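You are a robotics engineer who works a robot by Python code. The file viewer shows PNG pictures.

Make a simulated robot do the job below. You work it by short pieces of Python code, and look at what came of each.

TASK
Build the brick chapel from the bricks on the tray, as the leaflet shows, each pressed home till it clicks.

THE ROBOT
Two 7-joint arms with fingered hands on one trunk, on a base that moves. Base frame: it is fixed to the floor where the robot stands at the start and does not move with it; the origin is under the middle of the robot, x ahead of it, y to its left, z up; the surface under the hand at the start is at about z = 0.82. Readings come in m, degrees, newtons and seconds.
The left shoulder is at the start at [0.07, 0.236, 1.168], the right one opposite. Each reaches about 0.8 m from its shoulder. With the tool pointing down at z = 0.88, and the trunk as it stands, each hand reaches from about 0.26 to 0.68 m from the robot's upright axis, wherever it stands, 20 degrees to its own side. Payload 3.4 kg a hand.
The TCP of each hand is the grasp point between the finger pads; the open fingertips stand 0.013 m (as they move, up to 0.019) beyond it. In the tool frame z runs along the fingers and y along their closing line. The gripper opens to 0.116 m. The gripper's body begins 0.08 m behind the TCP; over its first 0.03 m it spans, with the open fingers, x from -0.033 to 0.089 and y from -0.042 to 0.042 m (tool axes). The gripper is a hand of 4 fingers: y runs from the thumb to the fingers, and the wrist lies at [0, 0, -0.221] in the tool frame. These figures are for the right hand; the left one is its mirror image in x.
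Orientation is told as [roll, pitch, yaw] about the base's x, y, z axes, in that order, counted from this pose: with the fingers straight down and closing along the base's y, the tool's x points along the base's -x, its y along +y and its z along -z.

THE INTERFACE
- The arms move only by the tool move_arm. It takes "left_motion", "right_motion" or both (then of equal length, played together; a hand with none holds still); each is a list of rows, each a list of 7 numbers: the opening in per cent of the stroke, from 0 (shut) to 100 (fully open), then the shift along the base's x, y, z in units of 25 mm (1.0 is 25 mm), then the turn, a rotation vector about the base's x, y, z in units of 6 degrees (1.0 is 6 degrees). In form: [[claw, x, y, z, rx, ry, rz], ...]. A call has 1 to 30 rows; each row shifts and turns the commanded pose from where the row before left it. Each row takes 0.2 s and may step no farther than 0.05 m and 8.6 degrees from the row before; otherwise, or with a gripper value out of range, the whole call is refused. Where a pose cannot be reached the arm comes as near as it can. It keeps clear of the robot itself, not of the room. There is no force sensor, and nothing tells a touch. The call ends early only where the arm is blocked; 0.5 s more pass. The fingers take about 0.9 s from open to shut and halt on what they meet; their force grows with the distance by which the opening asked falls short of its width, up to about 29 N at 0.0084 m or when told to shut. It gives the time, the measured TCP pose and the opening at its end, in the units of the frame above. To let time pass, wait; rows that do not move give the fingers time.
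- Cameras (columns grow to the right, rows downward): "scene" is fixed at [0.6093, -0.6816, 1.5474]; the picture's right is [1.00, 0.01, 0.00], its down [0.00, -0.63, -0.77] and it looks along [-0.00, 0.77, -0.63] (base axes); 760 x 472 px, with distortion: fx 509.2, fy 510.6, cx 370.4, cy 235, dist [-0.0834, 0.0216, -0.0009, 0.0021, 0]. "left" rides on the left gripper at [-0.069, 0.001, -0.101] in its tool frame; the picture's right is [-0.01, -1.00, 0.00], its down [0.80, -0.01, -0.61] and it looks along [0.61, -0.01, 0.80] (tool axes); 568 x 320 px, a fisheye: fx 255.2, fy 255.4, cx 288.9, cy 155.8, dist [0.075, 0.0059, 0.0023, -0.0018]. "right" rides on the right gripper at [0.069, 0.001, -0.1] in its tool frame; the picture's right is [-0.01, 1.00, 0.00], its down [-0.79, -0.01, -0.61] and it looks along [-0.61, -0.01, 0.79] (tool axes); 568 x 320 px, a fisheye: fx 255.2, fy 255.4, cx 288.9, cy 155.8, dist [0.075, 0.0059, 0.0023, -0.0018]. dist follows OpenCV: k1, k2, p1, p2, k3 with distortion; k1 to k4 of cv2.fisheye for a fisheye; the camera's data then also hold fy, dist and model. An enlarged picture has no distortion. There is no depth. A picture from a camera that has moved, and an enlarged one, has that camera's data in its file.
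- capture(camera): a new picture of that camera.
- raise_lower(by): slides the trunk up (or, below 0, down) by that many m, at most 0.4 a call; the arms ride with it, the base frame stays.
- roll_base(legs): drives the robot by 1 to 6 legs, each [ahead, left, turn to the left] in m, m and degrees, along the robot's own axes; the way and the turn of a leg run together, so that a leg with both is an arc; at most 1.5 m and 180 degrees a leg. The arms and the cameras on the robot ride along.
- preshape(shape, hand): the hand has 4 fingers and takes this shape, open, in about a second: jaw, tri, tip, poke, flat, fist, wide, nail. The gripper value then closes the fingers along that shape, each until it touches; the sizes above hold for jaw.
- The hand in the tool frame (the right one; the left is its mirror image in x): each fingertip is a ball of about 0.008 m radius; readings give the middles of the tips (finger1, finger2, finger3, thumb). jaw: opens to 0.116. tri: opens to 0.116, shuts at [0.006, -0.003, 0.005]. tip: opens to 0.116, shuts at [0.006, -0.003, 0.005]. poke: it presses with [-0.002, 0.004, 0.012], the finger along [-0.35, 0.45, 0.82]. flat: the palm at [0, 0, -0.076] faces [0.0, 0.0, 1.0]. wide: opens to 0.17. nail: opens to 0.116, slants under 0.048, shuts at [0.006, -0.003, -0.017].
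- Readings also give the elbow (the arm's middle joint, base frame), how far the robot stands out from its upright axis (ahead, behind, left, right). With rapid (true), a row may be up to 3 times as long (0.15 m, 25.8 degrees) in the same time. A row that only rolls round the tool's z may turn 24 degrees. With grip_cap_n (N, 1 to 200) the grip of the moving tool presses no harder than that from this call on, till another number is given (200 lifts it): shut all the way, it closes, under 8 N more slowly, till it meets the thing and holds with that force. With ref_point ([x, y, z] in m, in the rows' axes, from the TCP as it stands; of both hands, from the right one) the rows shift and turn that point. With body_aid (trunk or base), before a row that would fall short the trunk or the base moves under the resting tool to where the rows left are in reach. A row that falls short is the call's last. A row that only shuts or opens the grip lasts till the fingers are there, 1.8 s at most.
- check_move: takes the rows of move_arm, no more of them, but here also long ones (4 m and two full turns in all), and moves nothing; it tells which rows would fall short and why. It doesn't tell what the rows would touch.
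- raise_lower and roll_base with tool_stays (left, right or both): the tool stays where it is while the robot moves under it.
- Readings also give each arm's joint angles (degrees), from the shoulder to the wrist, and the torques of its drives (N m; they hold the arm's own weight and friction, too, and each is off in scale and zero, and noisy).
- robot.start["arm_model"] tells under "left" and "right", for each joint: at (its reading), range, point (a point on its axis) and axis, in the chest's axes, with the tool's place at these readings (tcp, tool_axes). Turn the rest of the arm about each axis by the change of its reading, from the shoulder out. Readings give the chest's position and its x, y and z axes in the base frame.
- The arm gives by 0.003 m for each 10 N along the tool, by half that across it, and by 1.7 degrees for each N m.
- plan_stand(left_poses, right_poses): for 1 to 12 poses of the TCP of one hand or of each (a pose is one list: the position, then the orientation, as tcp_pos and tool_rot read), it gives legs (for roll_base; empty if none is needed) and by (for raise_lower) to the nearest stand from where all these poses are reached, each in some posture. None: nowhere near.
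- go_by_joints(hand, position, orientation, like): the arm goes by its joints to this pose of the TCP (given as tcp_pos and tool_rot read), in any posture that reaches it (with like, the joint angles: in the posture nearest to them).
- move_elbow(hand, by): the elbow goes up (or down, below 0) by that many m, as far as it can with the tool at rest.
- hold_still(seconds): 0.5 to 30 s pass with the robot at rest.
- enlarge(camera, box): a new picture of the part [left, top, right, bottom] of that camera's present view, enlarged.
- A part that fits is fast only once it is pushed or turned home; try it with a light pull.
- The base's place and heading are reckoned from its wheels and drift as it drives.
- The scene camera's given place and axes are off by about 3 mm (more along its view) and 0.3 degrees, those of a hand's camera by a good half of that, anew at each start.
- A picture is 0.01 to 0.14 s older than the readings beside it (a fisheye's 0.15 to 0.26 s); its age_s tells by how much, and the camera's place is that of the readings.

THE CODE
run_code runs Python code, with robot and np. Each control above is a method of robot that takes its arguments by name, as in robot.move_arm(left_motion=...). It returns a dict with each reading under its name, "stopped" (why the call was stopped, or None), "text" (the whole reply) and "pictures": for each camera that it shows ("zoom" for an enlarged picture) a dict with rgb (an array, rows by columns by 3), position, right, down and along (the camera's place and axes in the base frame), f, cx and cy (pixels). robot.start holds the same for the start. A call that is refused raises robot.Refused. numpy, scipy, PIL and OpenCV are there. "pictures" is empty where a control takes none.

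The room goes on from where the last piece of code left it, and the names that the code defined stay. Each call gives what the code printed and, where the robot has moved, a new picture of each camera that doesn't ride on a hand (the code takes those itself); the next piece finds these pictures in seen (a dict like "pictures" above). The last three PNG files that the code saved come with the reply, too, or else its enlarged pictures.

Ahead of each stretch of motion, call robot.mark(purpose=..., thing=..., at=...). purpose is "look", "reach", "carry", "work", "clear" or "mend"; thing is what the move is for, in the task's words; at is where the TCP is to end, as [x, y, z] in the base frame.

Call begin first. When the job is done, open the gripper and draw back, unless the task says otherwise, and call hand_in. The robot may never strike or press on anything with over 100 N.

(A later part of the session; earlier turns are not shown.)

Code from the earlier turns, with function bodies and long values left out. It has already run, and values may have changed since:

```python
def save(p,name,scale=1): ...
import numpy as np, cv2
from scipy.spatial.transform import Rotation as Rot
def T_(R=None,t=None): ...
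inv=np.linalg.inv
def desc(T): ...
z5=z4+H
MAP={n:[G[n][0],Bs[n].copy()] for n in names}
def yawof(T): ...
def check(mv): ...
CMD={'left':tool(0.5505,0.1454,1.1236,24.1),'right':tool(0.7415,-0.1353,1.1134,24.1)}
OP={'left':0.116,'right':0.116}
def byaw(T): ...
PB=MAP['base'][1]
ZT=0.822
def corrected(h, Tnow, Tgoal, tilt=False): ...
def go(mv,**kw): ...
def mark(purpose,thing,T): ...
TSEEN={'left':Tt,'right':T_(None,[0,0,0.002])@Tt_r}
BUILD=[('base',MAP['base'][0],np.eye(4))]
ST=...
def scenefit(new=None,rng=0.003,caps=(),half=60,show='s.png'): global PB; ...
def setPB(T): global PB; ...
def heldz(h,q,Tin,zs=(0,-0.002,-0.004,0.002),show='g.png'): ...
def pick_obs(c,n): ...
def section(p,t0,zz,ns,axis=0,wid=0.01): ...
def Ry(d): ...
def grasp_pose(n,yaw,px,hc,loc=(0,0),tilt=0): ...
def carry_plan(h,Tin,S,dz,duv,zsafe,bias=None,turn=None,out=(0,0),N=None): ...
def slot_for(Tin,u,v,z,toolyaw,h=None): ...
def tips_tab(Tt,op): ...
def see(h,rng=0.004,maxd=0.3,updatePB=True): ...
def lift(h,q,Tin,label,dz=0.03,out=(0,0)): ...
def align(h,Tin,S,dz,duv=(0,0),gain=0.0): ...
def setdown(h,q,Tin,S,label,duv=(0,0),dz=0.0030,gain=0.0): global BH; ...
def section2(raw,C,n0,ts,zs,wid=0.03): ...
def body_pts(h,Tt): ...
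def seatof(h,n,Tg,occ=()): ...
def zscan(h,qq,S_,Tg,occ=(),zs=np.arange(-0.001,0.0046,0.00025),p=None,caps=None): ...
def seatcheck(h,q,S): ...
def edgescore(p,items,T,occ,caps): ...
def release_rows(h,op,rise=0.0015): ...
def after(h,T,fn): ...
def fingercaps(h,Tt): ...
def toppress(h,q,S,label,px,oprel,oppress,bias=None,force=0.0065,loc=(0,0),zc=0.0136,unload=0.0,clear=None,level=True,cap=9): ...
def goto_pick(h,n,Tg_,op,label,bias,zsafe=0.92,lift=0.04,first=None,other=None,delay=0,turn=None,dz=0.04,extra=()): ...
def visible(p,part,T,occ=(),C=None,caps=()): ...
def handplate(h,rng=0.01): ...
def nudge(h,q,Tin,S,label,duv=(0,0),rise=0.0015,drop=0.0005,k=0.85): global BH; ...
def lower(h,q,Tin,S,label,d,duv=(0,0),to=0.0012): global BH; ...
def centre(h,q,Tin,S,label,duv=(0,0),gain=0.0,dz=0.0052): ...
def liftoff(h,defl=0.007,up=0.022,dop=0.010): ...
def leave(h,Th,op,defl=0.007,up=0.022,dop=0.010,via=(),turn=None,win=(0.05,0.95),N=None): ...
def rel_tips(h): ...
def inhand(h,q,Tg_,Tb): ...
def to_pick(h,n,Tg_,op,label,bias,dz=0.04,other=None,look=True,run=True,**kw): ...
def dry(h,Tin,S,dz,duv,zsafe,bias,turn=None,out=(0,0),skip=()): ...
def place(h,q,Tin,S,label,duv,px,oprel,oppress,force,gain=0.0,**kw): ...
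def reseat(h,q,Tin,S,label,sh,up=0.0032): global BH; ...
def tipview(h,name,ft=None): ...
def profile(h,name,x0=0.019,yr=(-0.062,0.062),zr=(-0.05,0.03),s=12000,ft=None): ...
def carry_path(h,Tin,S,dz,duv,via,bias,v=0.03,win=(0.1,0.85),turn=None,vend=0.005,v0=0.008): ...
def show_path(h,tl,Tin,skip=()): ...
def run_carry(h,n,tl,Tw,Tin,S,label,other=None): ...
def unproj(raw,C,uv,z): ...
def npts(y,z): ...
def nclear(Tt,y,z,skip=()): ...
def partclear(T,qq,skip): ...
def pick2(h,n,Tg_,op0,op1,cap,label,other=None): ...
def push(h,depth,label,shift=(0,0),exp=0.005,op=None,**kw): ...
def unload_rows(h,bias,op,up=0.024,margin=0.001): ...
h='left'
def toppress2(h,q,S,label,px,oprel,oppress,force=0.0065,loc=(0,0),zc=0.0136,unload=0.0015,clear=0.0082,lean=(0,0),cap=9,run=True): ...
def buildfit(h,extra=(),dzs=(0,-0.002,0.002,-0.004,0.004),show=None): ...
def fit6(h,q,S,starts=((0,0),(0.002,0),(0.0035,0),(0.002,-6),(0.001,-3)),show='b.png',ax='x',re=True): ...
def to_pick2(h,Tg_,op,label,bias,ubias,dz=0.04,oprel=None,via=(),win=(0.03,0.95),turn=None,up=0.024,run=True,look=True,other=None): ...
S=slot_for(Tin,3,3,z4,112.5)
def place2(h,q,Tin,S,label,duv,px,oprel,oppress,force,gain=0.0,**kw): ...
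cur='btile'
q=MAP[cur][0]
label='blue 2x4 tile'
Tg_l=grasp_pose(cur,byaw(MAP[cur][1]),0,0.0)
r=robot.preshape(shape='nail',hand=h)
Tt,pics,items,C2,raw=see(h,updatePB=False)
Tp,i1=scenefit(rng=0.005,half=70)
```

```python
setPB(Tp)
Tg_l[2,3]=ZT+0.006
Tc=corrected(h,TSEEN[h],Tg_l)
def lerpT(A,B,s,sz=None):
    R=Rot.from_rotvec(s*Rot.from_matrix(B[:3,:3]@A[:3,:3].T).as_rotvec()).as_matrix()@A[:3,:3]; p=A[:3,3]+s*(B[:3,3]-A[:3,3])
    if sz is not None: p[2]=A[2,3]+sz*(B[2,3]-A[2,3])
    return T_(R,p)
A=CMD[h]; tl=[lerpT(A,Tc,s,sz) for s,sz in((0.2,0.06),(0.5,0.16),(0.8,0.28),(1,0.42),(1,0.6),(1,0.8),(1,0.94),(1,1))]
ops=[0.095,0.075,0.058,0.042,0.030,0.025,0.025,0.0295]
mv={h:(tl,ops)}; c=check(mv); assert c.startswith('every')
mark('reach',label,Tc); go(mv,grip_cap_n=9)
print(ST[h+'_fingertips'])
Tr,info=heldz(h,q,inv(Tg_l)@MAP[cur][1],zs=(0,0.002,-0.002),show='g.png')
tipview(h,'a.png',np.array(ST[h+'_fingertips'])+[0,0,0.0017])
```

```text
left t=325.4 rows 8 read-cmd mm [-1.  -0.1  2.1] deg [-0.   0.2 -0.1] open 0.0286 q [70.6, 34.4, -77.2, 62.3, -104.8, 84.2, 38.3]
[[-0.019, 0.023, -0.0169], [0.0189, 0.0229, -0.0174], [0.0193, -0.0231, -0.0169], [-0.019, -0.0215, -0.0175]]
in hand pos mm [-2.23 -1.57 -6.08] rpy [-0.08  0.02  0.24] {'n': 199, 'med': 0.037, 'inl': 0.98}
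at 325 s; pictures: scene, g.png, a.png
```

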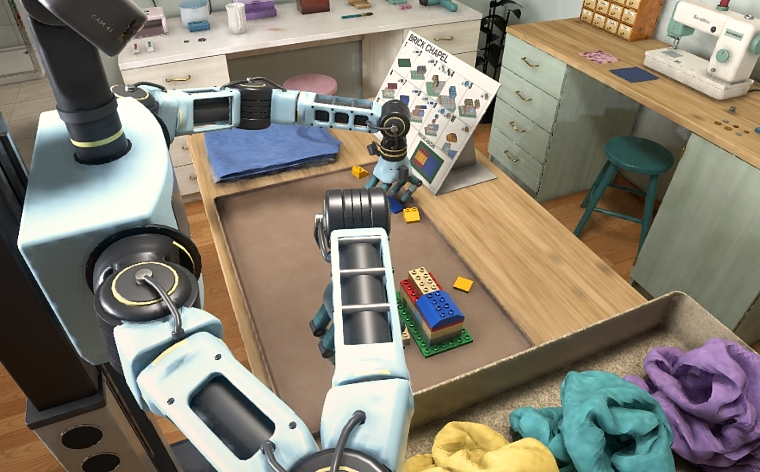

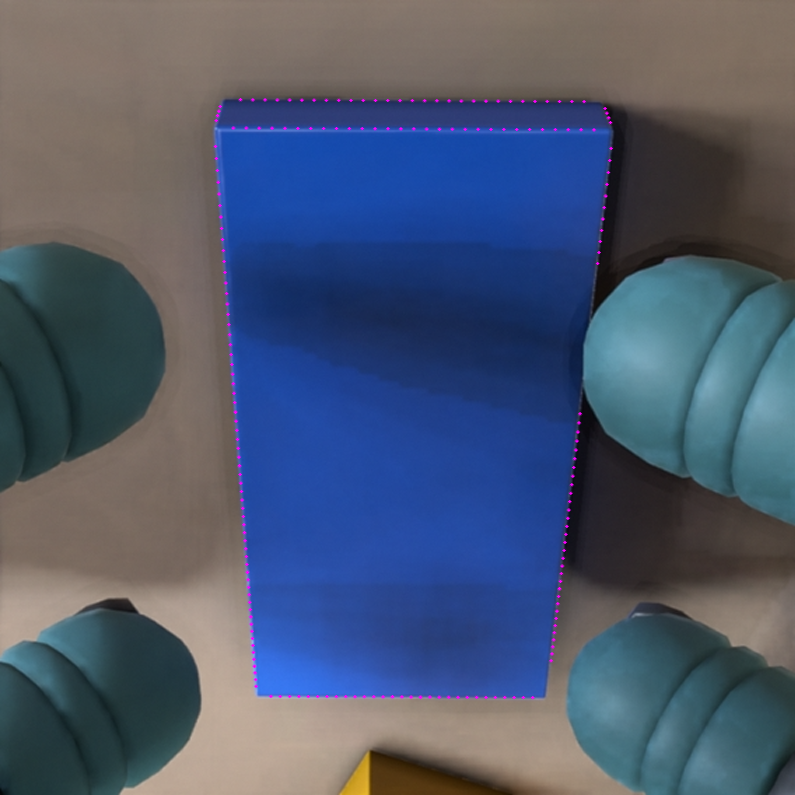

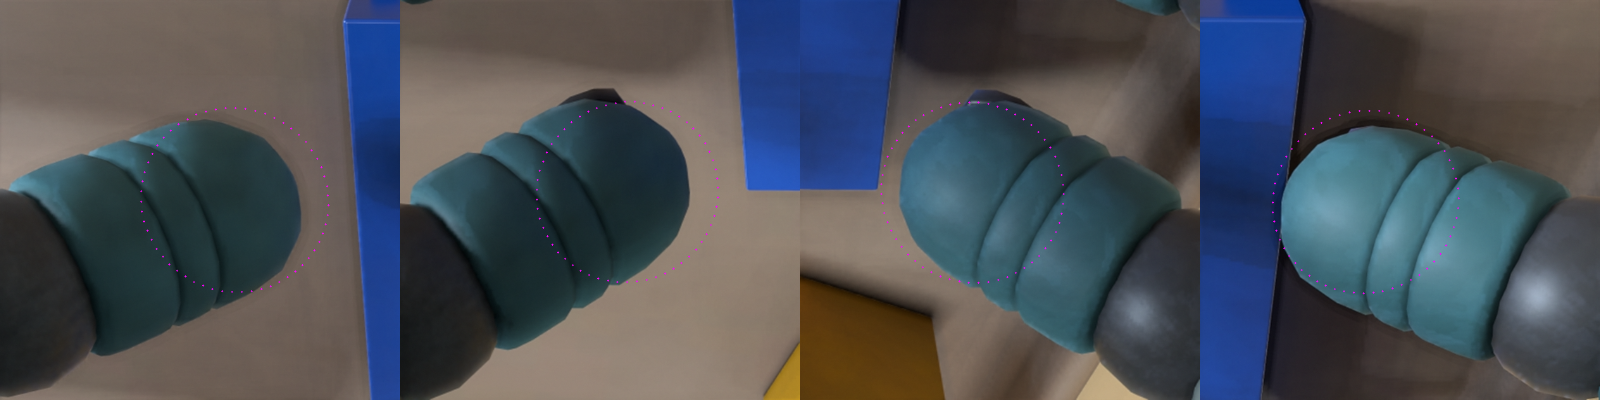

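```python
TSEEN[h]=MAP[cur][1]@inv(Tr)
Tg_l[2,3]=ZT+0.0015; Tg2=Tg_l@T_(None,[0,-0.0004,0])
Tc=corrected(h,TSEEN[h],Tg2); Tc[:2,3]=CMD[h][:2,3]+0.85*(Tc[:2,3]-CMD[h][:2,3])
mv={h:([lerpT(CMD[h],Tc,0.8,0.4),Tc,Tc],[0.0245]*3)}
mark('reach',label,Tc); go(mv,grip_cap_n=9)
print(ST[h+'_fingertips'])
Tr,info=heldz(h,q,inv(Tg2)@MAP[cur][1],zs=(0,0.002,-0.002),show='g.png')
tipview(h,'a.png',np.array(ST[h+'_fingertips'])+[0,0,0.0017])
p=profile('left','b.png',zr=(-0.045,0.02),yr=(-0.05,0.05),s=14000)
```

```text
left t=326.6 rows 3 read-cmd mm [-1.1 -0.5  2.2] deg [-0.1 -0.1  0. ] open 0.0244 q [70.3, 33.5, -77.2, 60.9, -105.0, 83.3, 38.3]
[[-0.0185, 0.0211, -0.0172], [0.0186, 0.0211, -0.0166], [0.0186, -0.0212, -0.0165], [-0.0188, -0.0203, -0.0171]]
in hand pos mm [ 0.61  0.61 -0.87] rpy [ 0.17 -0.66 -0.23] {'n': 164, 'med': 0.03, 'inl': 0.85}
at 327 s; pictures: scene, g.png, a.png, b.png
```

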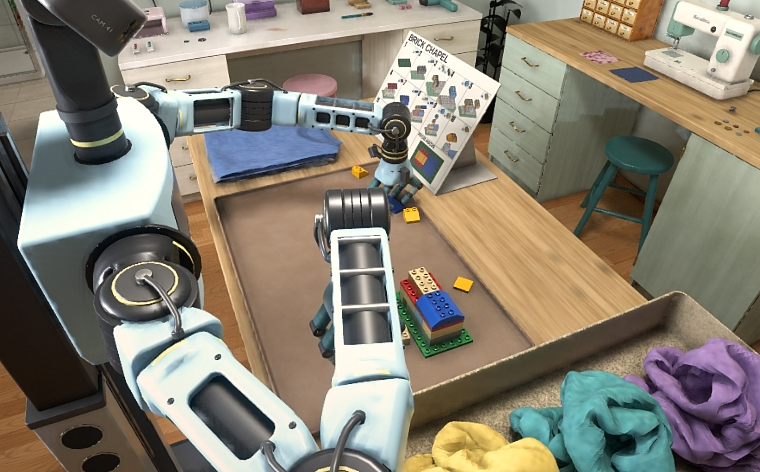

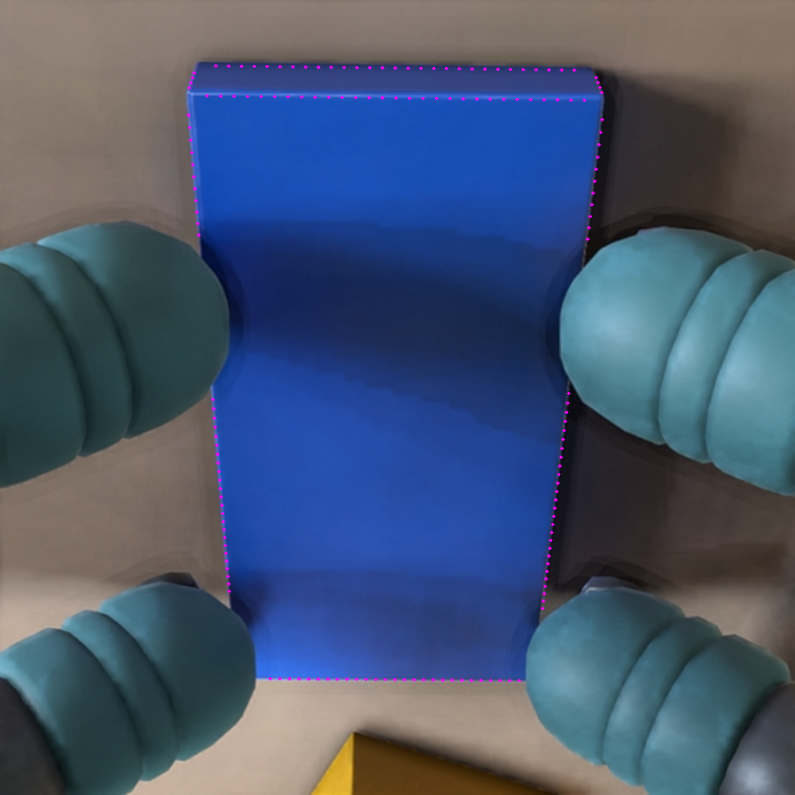

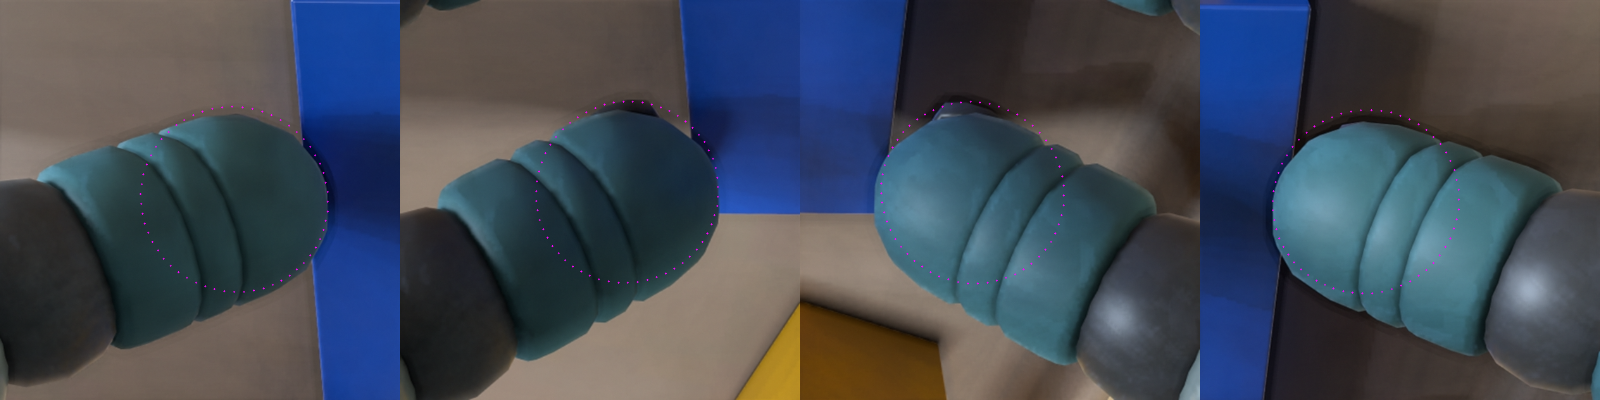

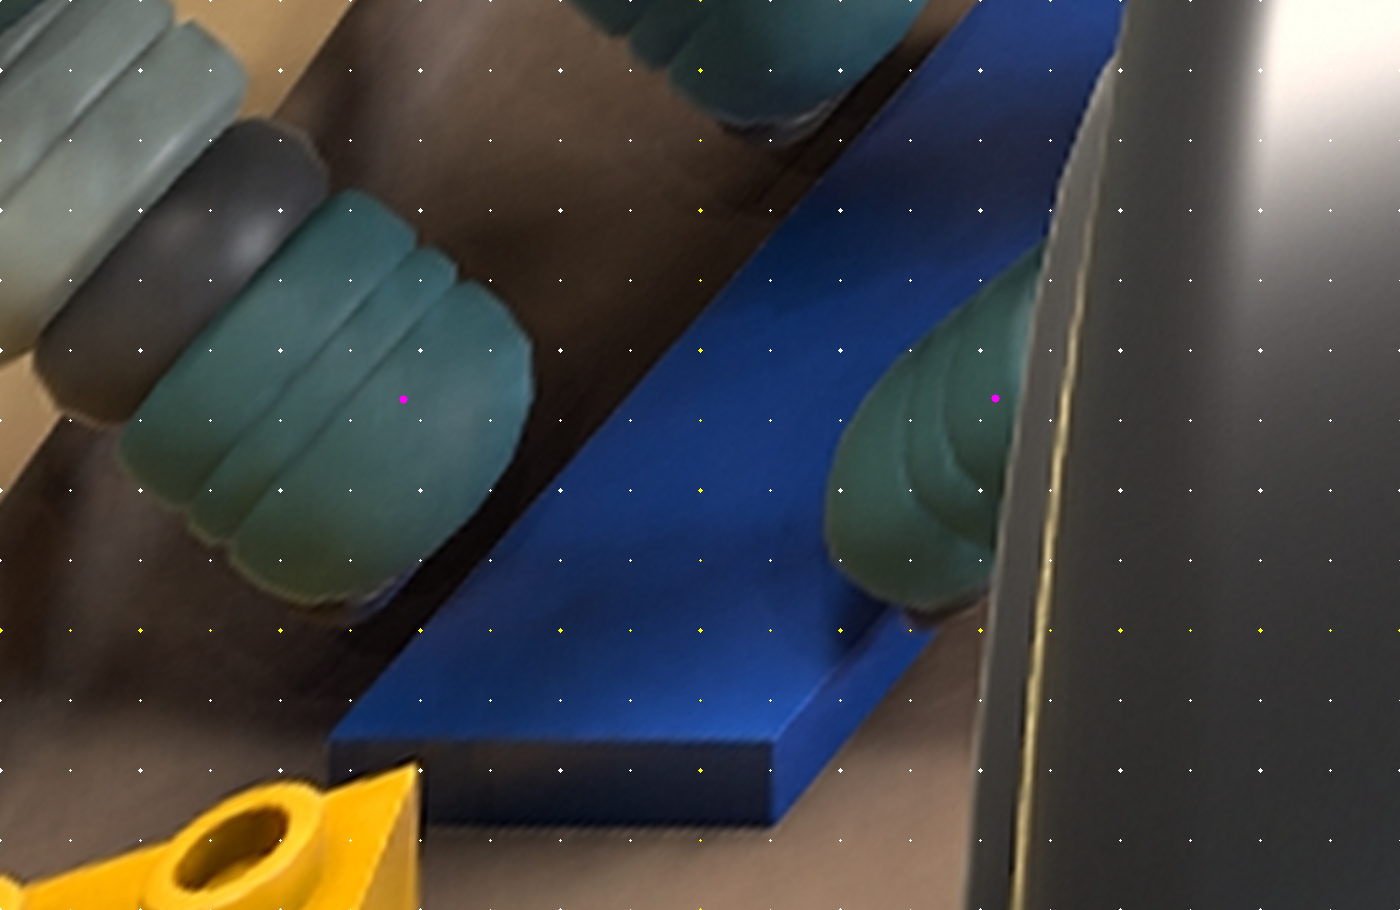

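```python
A=CMD[h]; tl=[T_(None,[0,0,z_])@A for z_ in (-0.0031,-0.0033,-0.0037,-0.0043,-0.0043)]
mark('reach',label,tl[-1]); go({h:(tl,[0.0245,0.021,0.0175,0.0175,0.011])},grip_cap_n=4)
print(ST[h+'_fingertips'])
Tin,info=heldz(h,q,T_(None,[0,0,-0.002])@Tr,zs=(0,0.002,-0.002),show='g.png')
tipview(h,'a.png',np.array(ST[h+'_fingertips'])+[0,0,0.0017])
p=profile('left','b.png',zr=(-0.045,0.02),yr=(-0.05,0.05),s=14000)
```

```text
left t=328.0 rows 5 read-cmd mm [-0.3 -0.2  4. ] deg [-0.1 -0.1  0. ] open 0.0206 q [70.1, 33.1, -77.3, 60.1, -105.1, 83.0, 37.9]
[[-0.0188, 0.0185, -0.0185], [0.0192, 0.0175, -0.0181], [0.0195, -0.0178, -0.0178], [-0.0188, -0.0183, -0.0174]]
in hand pos mm [0.64 0.25 1.73] rpy [ 0.18 -0.67 -0.15] {'n': 139, 'med': 0.028, 'inl': 0.83}
at 328 s; pictures: scene, g.png, a.png, b.png
```

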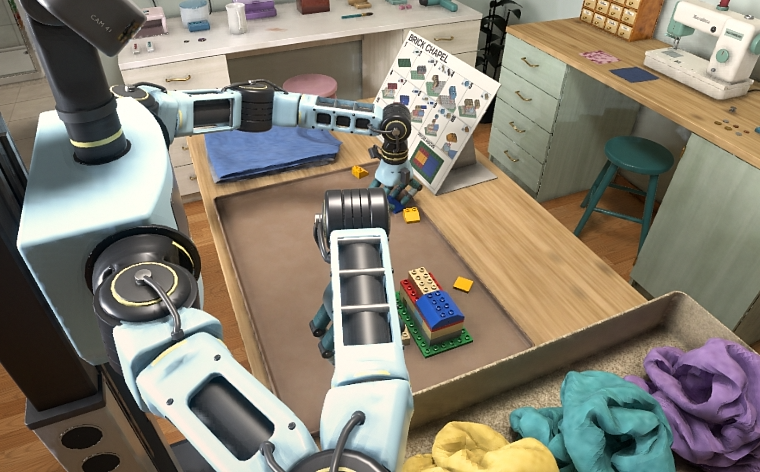

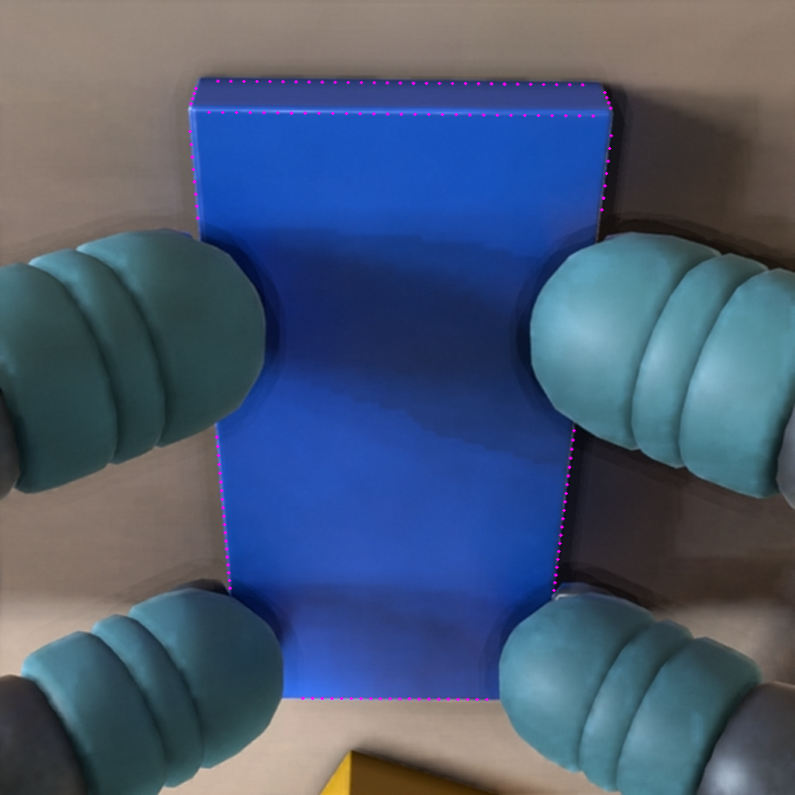

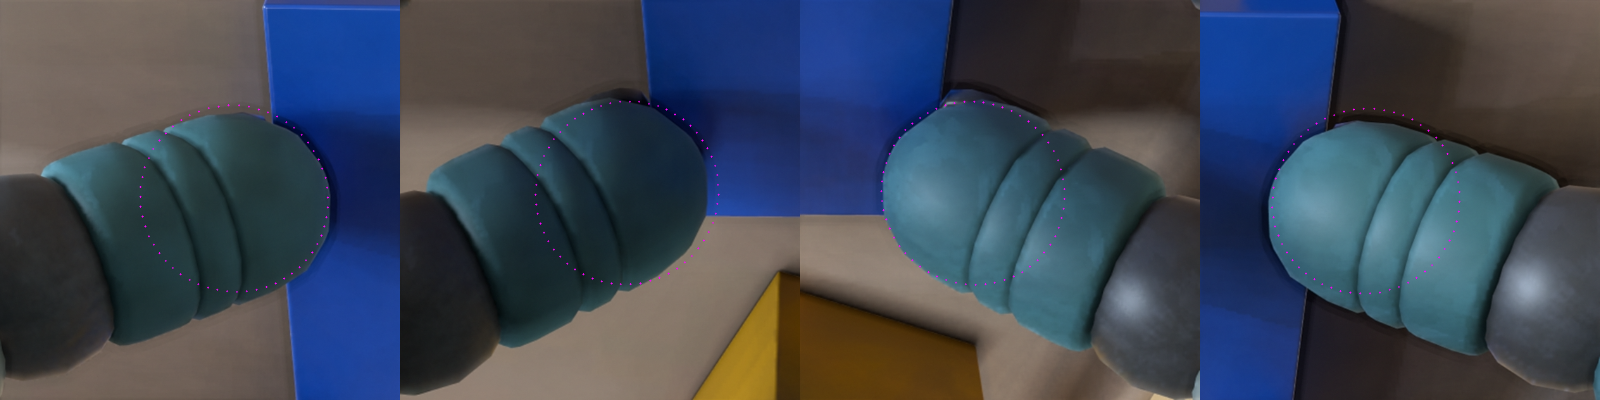

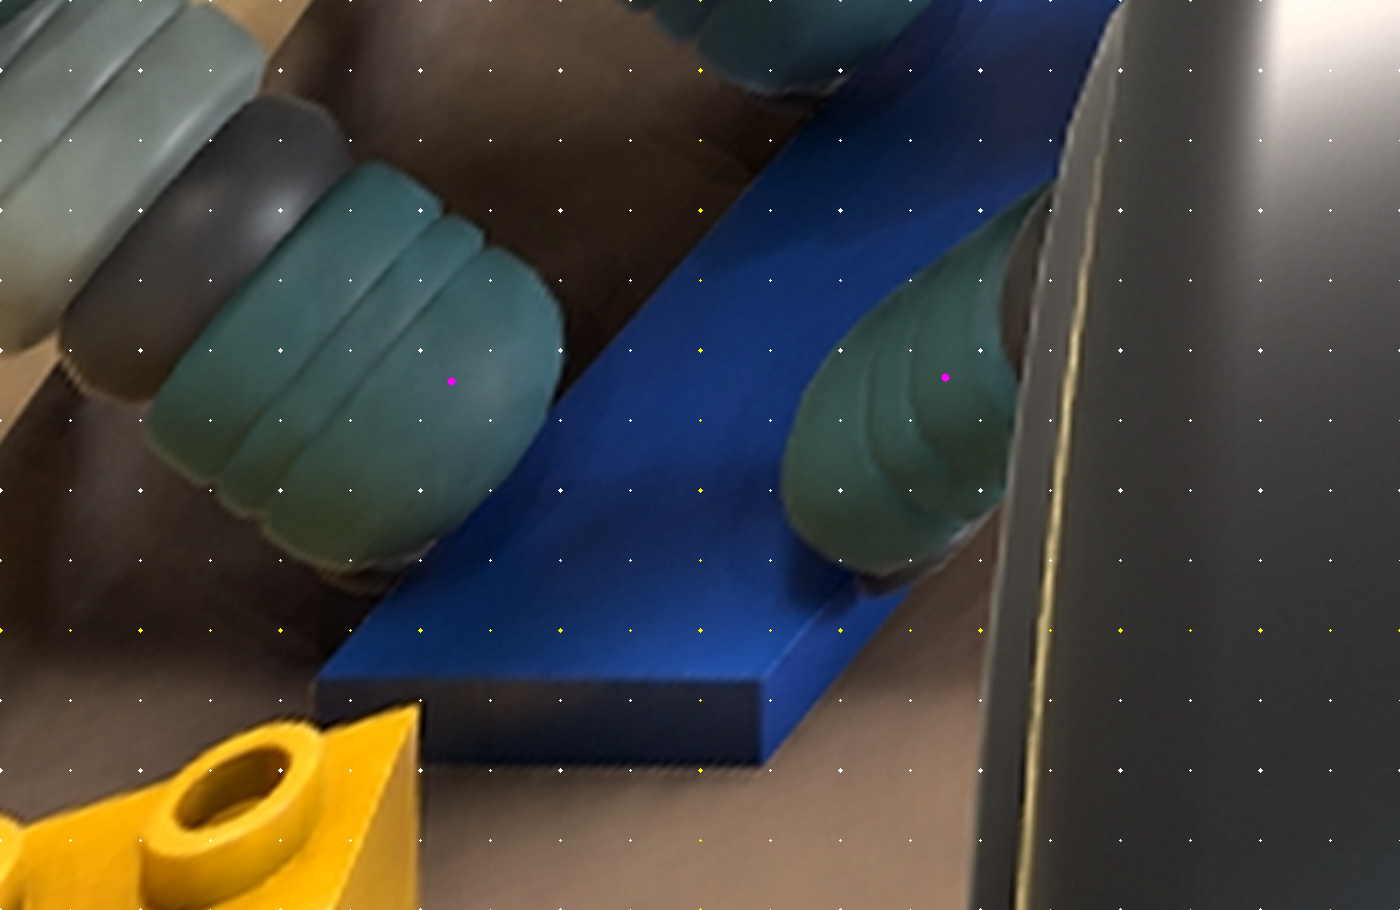

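```python
tl=[T_(None,[0,0,z_])@CMD[h] for z_ in (0.0012,0.0025,0.004,0.006,0.009)]
mark('carry',label,tl[-1]); go({h:(tl,OP[h])})
Tin,info=heldz(h,q,Tin,zs=(0,-0.002,-0.004,-0.007)); print(ST[h+'_fingertips'],ST[h+'_opening'])
p=profile('left','b.png',zr=(-0.045,0.02),yr=(-0.05,0.05),s=14000)
S=slot_for(Tin,7,3,z5,112.3); print(desc(S))
tl,Tw=carry_path(h,Tin,S,0.0085,(0,0),lambda a,e:[a+[0,0,0.015],np.r_[(a+0.03*(e-a))[:2],a[2]+0.034],np.r_[(a+0.3*(e-a))[:2],a[2]+0.06],np.r_[(a+0.6*(e-a))[:2],e[2]+0.010],e+[0,0,0.009]],(0.0012,-0.0012,0.0005),v=0.027,v0=0.005,win=(0.1,0.7))
show_path(h,tl,Tin,skip=(cur,)); print([partclear(T@Tin,q,(cur,)) for T in tl])
```

```text
left t=329.4 rows 5 read-cmd mm [-0.5  0.3  2.7] deg [-0.1 -0.1  0. ] open 0.0207 q [70.7, 33.8, -77.1, 61.4, -104.9, 83.9, 38.4]
in hand pos mm [0.57 0.19 1.66] rpy [-0.17 -0.63 -0.07] {'n': 140, 'med': 0.034, 'inl': 0.79}
[[-0.0188, 0.0185, -0.0185], [0.0192, 0.0175, -0.0181], [0.0195, -0.0178, -0.0178], [-0.0188, -0.0183, -0.0174]] 0.0207
pos mm [32.   0.  70.4] rpy [  0.   0. 180.]
every row is in reach (18 rows) 0.209
[0.6681 0.3012 0.8387] 125.8 uvz [-17.    8.   18.4] [(20.9, 'os1')]
[0.6705 0.2879 0.8573] 125.8 uvz [-16.1   7.8  36.9] [(11.3, 'os1')]
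[0.6748 0.2641 0.8665] 125.1 uvz [-14.6   7.5  46.1] [(8.3, 'os1')]
[0.6793 0.2394 0.8733] 124.0 uvz [-13.1   7.2  52.9] [(15.1, 'os1')]
[0.6838 0.2145 0.8793] 122.6 uvz [-11.6   6.9  59. ] [(23.5, 'os1')]
[0.6883 0.1896 0.885 ] 121.0 uvz [-10.    6.5  64.7] [(32.2, 'os1')]
[0.6929 0.1646 0.8904] 119.3 uvz [-8.5  6.2 70.1] [(51.1, 'os1')]
[0.6974 0.1396 0.8955] 117.6 uvz [-6.9  5.9 75.2] [(74.0, 'os1')]
[0.702  0.1144 0.9002] 115.9 uvz [-5.4  5.6 79.8] [(72.3, 'tan4')]
[0.7066 0.0891 0.9036] 114.5 uvz [-3.8  5.2 83.3] [(48.1, 'tan4')]
[0.7112 0.0636 0.906 ] 113.2 uvz [-2.2  4.9 85.7] [(23.8, 'tan4')]
[0.7158 0.0381 0.9075] 112.4 uvz [-0.6  4.6 87.2] [(0.8, 'tan4')]
[0.7205 0.0126 0.9082] 112.3 uvz [ 1.   4.2 87.8] [(-1.2, 'tan4')]
[ 0.7251 -0.013   0.9082] 112.3 uvz [ 2.6  3.9 87.8] [(-1.2, 'tan4')]
[ 0.7297 -0.0385  0.9078] 112.3 uvz [ 4.2  3.5 87.4] [(-1.6, 'bs1')]
[ 0.7341 -0.0625  0.9068] 112.3 uvz [ 5.6  3.2 86.5] [(-2.6, 'bs1')]
[ 0.737  -0.0788  0.9048] 112.3 uvz [ 6.7  3.  84.4] [(-4.6, 'bs1')]
[ 0.7378 -0.0828  0.8987] 112.3 uvz [ 6.9  3.  78.4] [(-10.7, 'bs1')]
[(14.6, 'os1'), (13.6, 'os1'), (22.6, 'os1'), (29.6, 'os1'), (36.4, 'os1'), (44.3, 'os1'), (57.4, 'os1'), (76.8, 'os1'), (70.1, 'tan4'), (45.5, 'tan4'), (22.2, 'tan4'), (12.4, 'tan4'), (13.1, 'tan4'), (13.1, 'tan4'), (12.6, 'bs2'), (11.7, 'bs1'), (9.6, 'bs2'), (3.6, 'bs2')]
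at 329 s; pictures: scene, g.png, b.png
```

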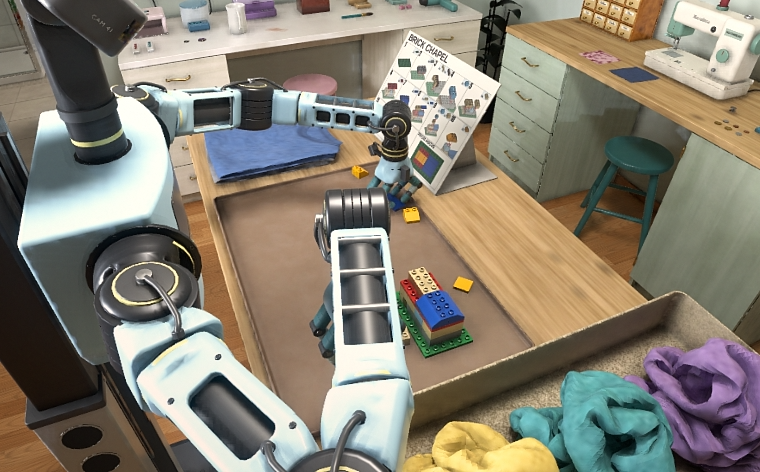

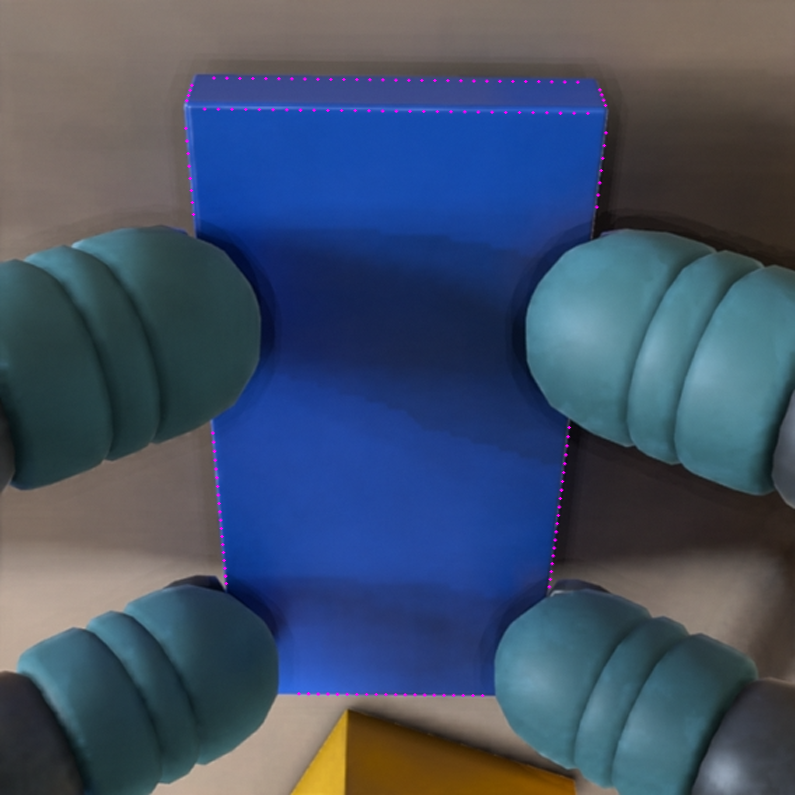

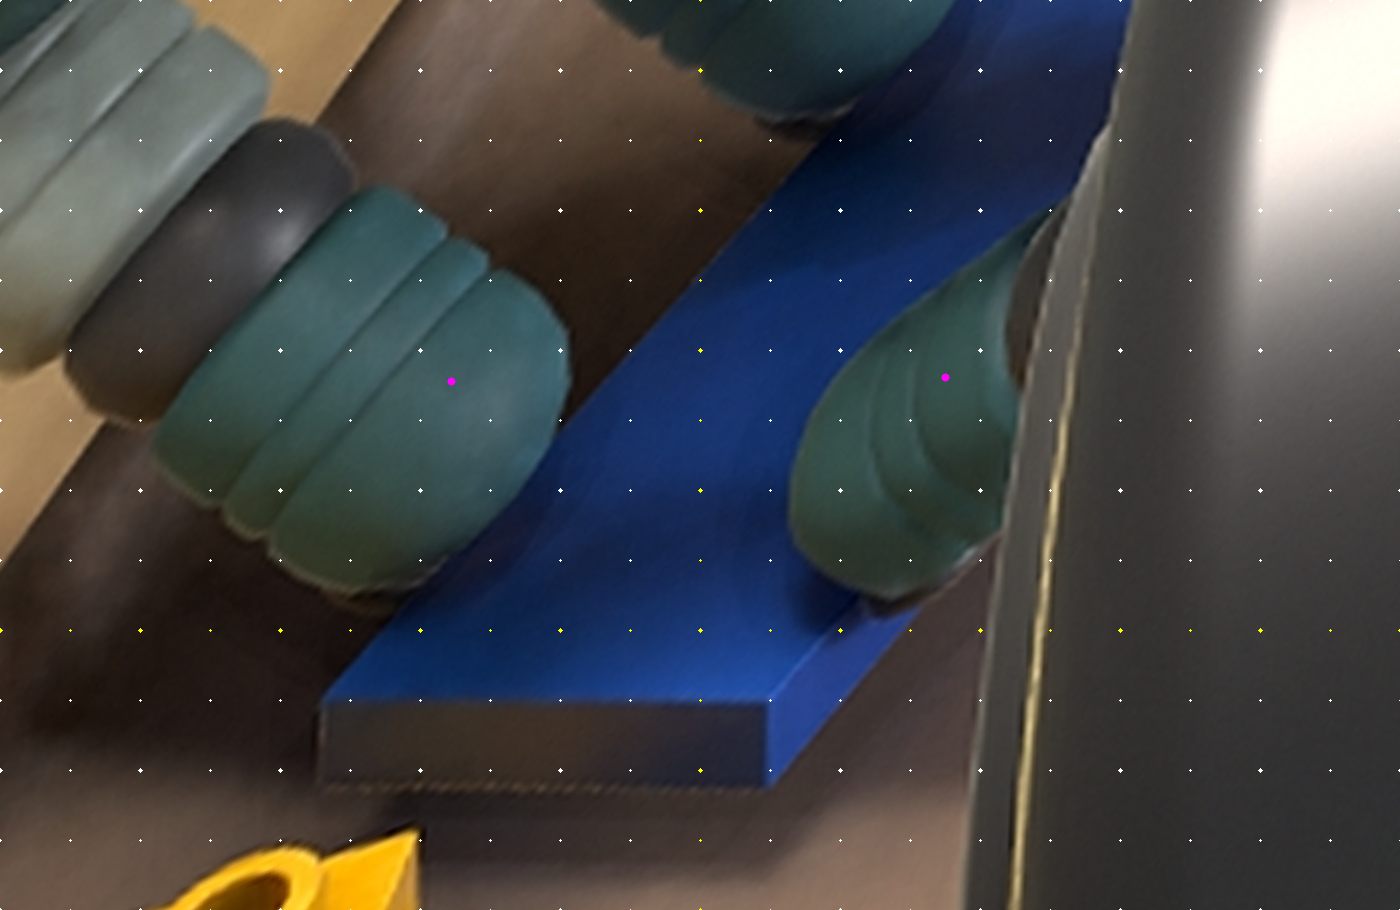

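```python
Tg,Tin,rel=run_carry(h,cur,tl,Tw,Tin,S,label)
```

```text
left t=334.1 rows 18 read-cmd mm [ 0.7 -0.5  2. ] deg [ 0.1  0.  -0. ] open 0.0206 q [79.8, -17.2, -81.1, 44.8, -105.5, 91.3, 59.3]
build {'n': 826, 'med': 0.081, 'inl': 0.8} tcp-cmd mm [ 2.02 -2.4   0.45] rot [ 0.33 -0.01 -0.01]
held {'n': 142, 'med': 0.04, 'inl': 0.94} in hand pos mm [0.15 0.23 0.78] rpy [ 0.18  0.5  -0.21]
off slot (u,v,z) mm [1.85 0.27 7.57] rot deg [-0.05 -0.19 -0.14]
[13.75, -1.08, 3.62, 1.82, -0.06, 0.01, -0.1] [[-0.0188, 0.0185, -0.0185], [0.0192, 0.0175, -0.0181], [0.0195, -0.0178, -0.0178], [-0.0188, -0.0183, -0.0174]]
at 334 s; pictures: scene, a.png
```

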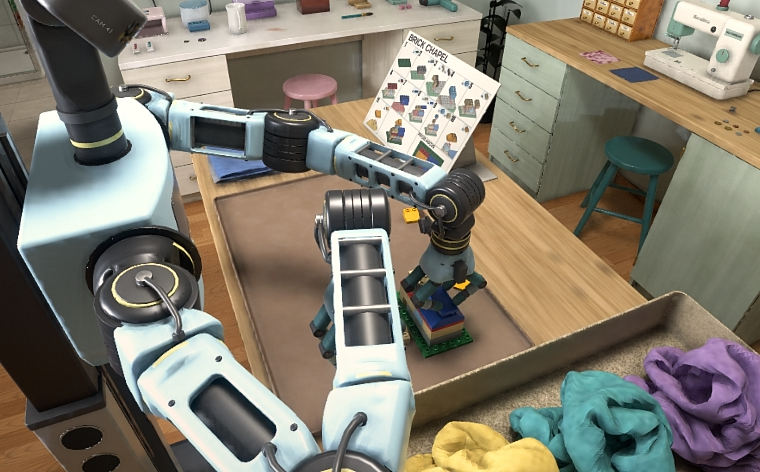

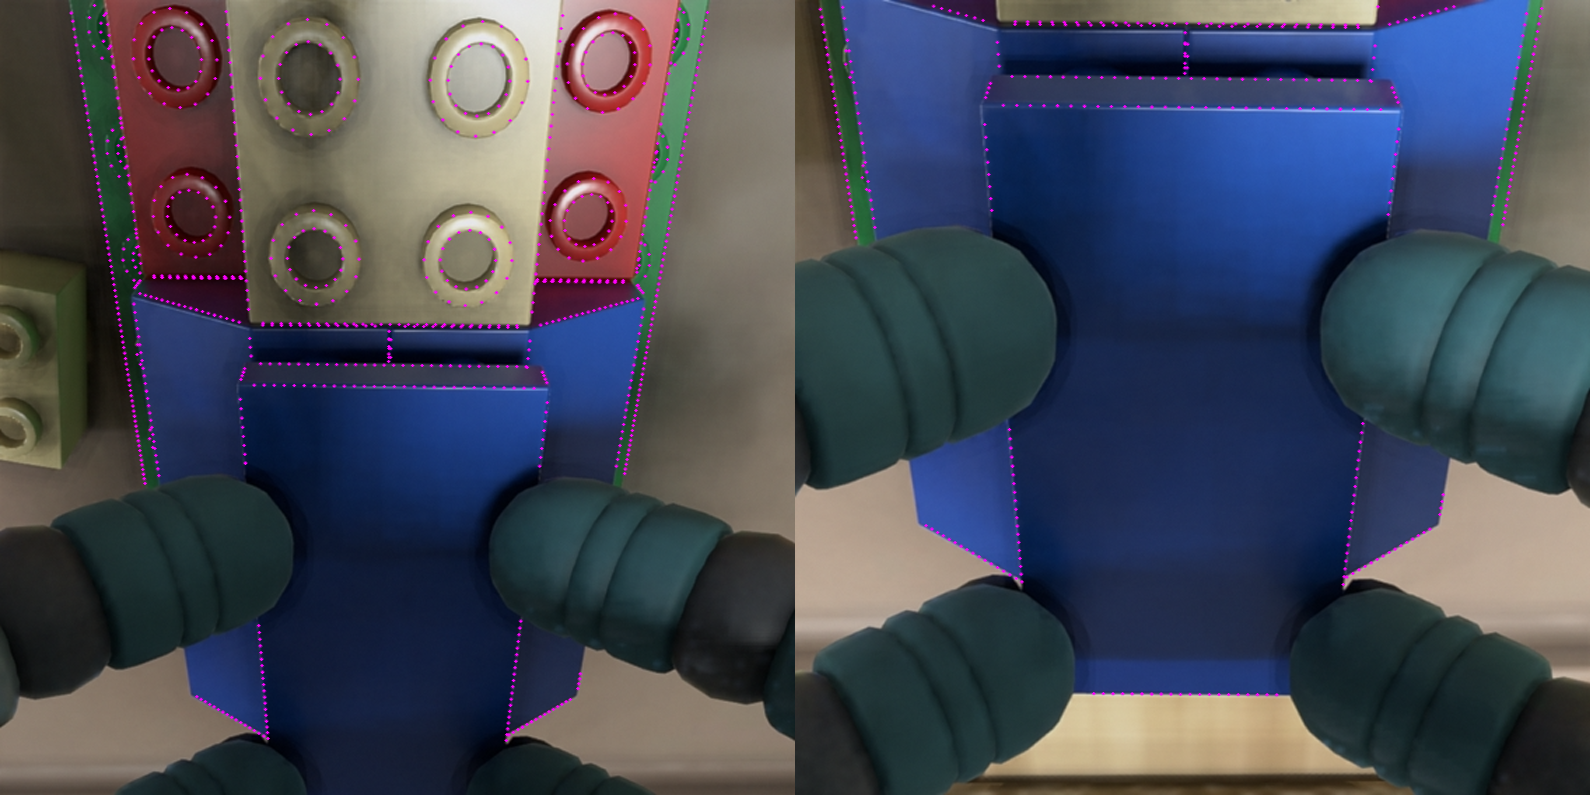

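```python
Tg,Tin,rel,d,r_=centre(h,q,Tin,S,label,(0,0),0.0,dz=0.0052)
Tg,Tin,rel,d,r_=lower(h,q,Tin,S,label,d,(0,0))
```

```text
left t=335.0 rows 2 read-cmd mm [0.2 0.9 2.4] deg [ 0.1  0.  -0.1] open 0.0206 q [79.4, -16.1, -81.3, 46.5, -105.6, 91.2, 59.9]
build {'n': 823, 'med': 0.062, 'inl': 0.88} tcp-cmd mm [ 0.97 -0.88  0.58] rot [ 0.47 -0.02 -0.18]
held {'n': 142, 'med': 0.037, 'inl': 0.94} in hand pos mm [0.11 0.23 0.65] rpy [-0.16  0.55 -0.17]
off slot (u,v,z) mm [-1.75 -0.41  5.2 ] rot deg [ 0.36 -0.13 -0.14]
left t=335.5 rows 1 read-cmd mm [-0.9  0.1  2.8] deg [0.2 0.1 0.1] open 0.0206 q [79.5, -16.8, -81.2, 45.5, -105.5, 91.3, 60.1]
build {'n': 827, 'med': 0.059, 'inl': 0.86} tcp-cmd mm [ 0.5  -0.09  0.93] rot [ 0.49  0.06 -0.16]
held {'n': 142, 'med': 0.025, 'inl': 0.91} in hand pos mm [0.11 0.23 0.72] rpy [-0.01  0.55 -0.17]
off slot (u,v,z) mm [-1.25 -0.18  5.62] rot deg [ 0.14 -0.08  0.03]
left t=336.0 rows 1 read-cmd mm [ 0.1 -1.   3.1] deg [0.2 0.1 0.2] open 0.0206 q [79.5, -17.1, -81.3, 44.9, -105.6, 91.1, 59.8]
build {'n': 815, 'med': 0.06, 'inl': 0.86} tcp-cmd mm [ 0.3  -0.16  0.87] rot [0.5  0.1  0.23]
held {'n': 143, 'med': 0.02, 'inl': 0.89} in hand pos mm [0.12 0.24 0.66] rpy [-0.01  0.51 -0.2 ]
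off slot (u,v,z) mm [-0.27 -0.25  5.5 ] rot deg [ 0.11 -0.    0.36]
left t=336.7 rows 2 read-cmd mm [-0.3 -0.1  4.8] deg [0.1 0.  0.1] open 0.0208 q [79.2, -17.2, -81.5, 44.9, -105.7, 90.8, 59.8]
build {'n': 801, 'med': 0.068, 'inl': 0.86} tcp-cmd mm [ 0.85 -1.03  1.91] rot [0.56 0.11 0.45]
held {'n': 142, 'med': 0.038, 'inl': 0.93} in hand pos mm [0.09 0.15 0.73] rpy [-0.01  0.68 -0.44]
off slot (u,v,z) mm [0.94 0.17 2.3 ] rot deg [ 0.12 -0.12  0.34]
[10.88, -0.92, 2.68, 1.4, 0.0, 0.16, -0.02]
at 337 s; pictures: scene, a.png
```

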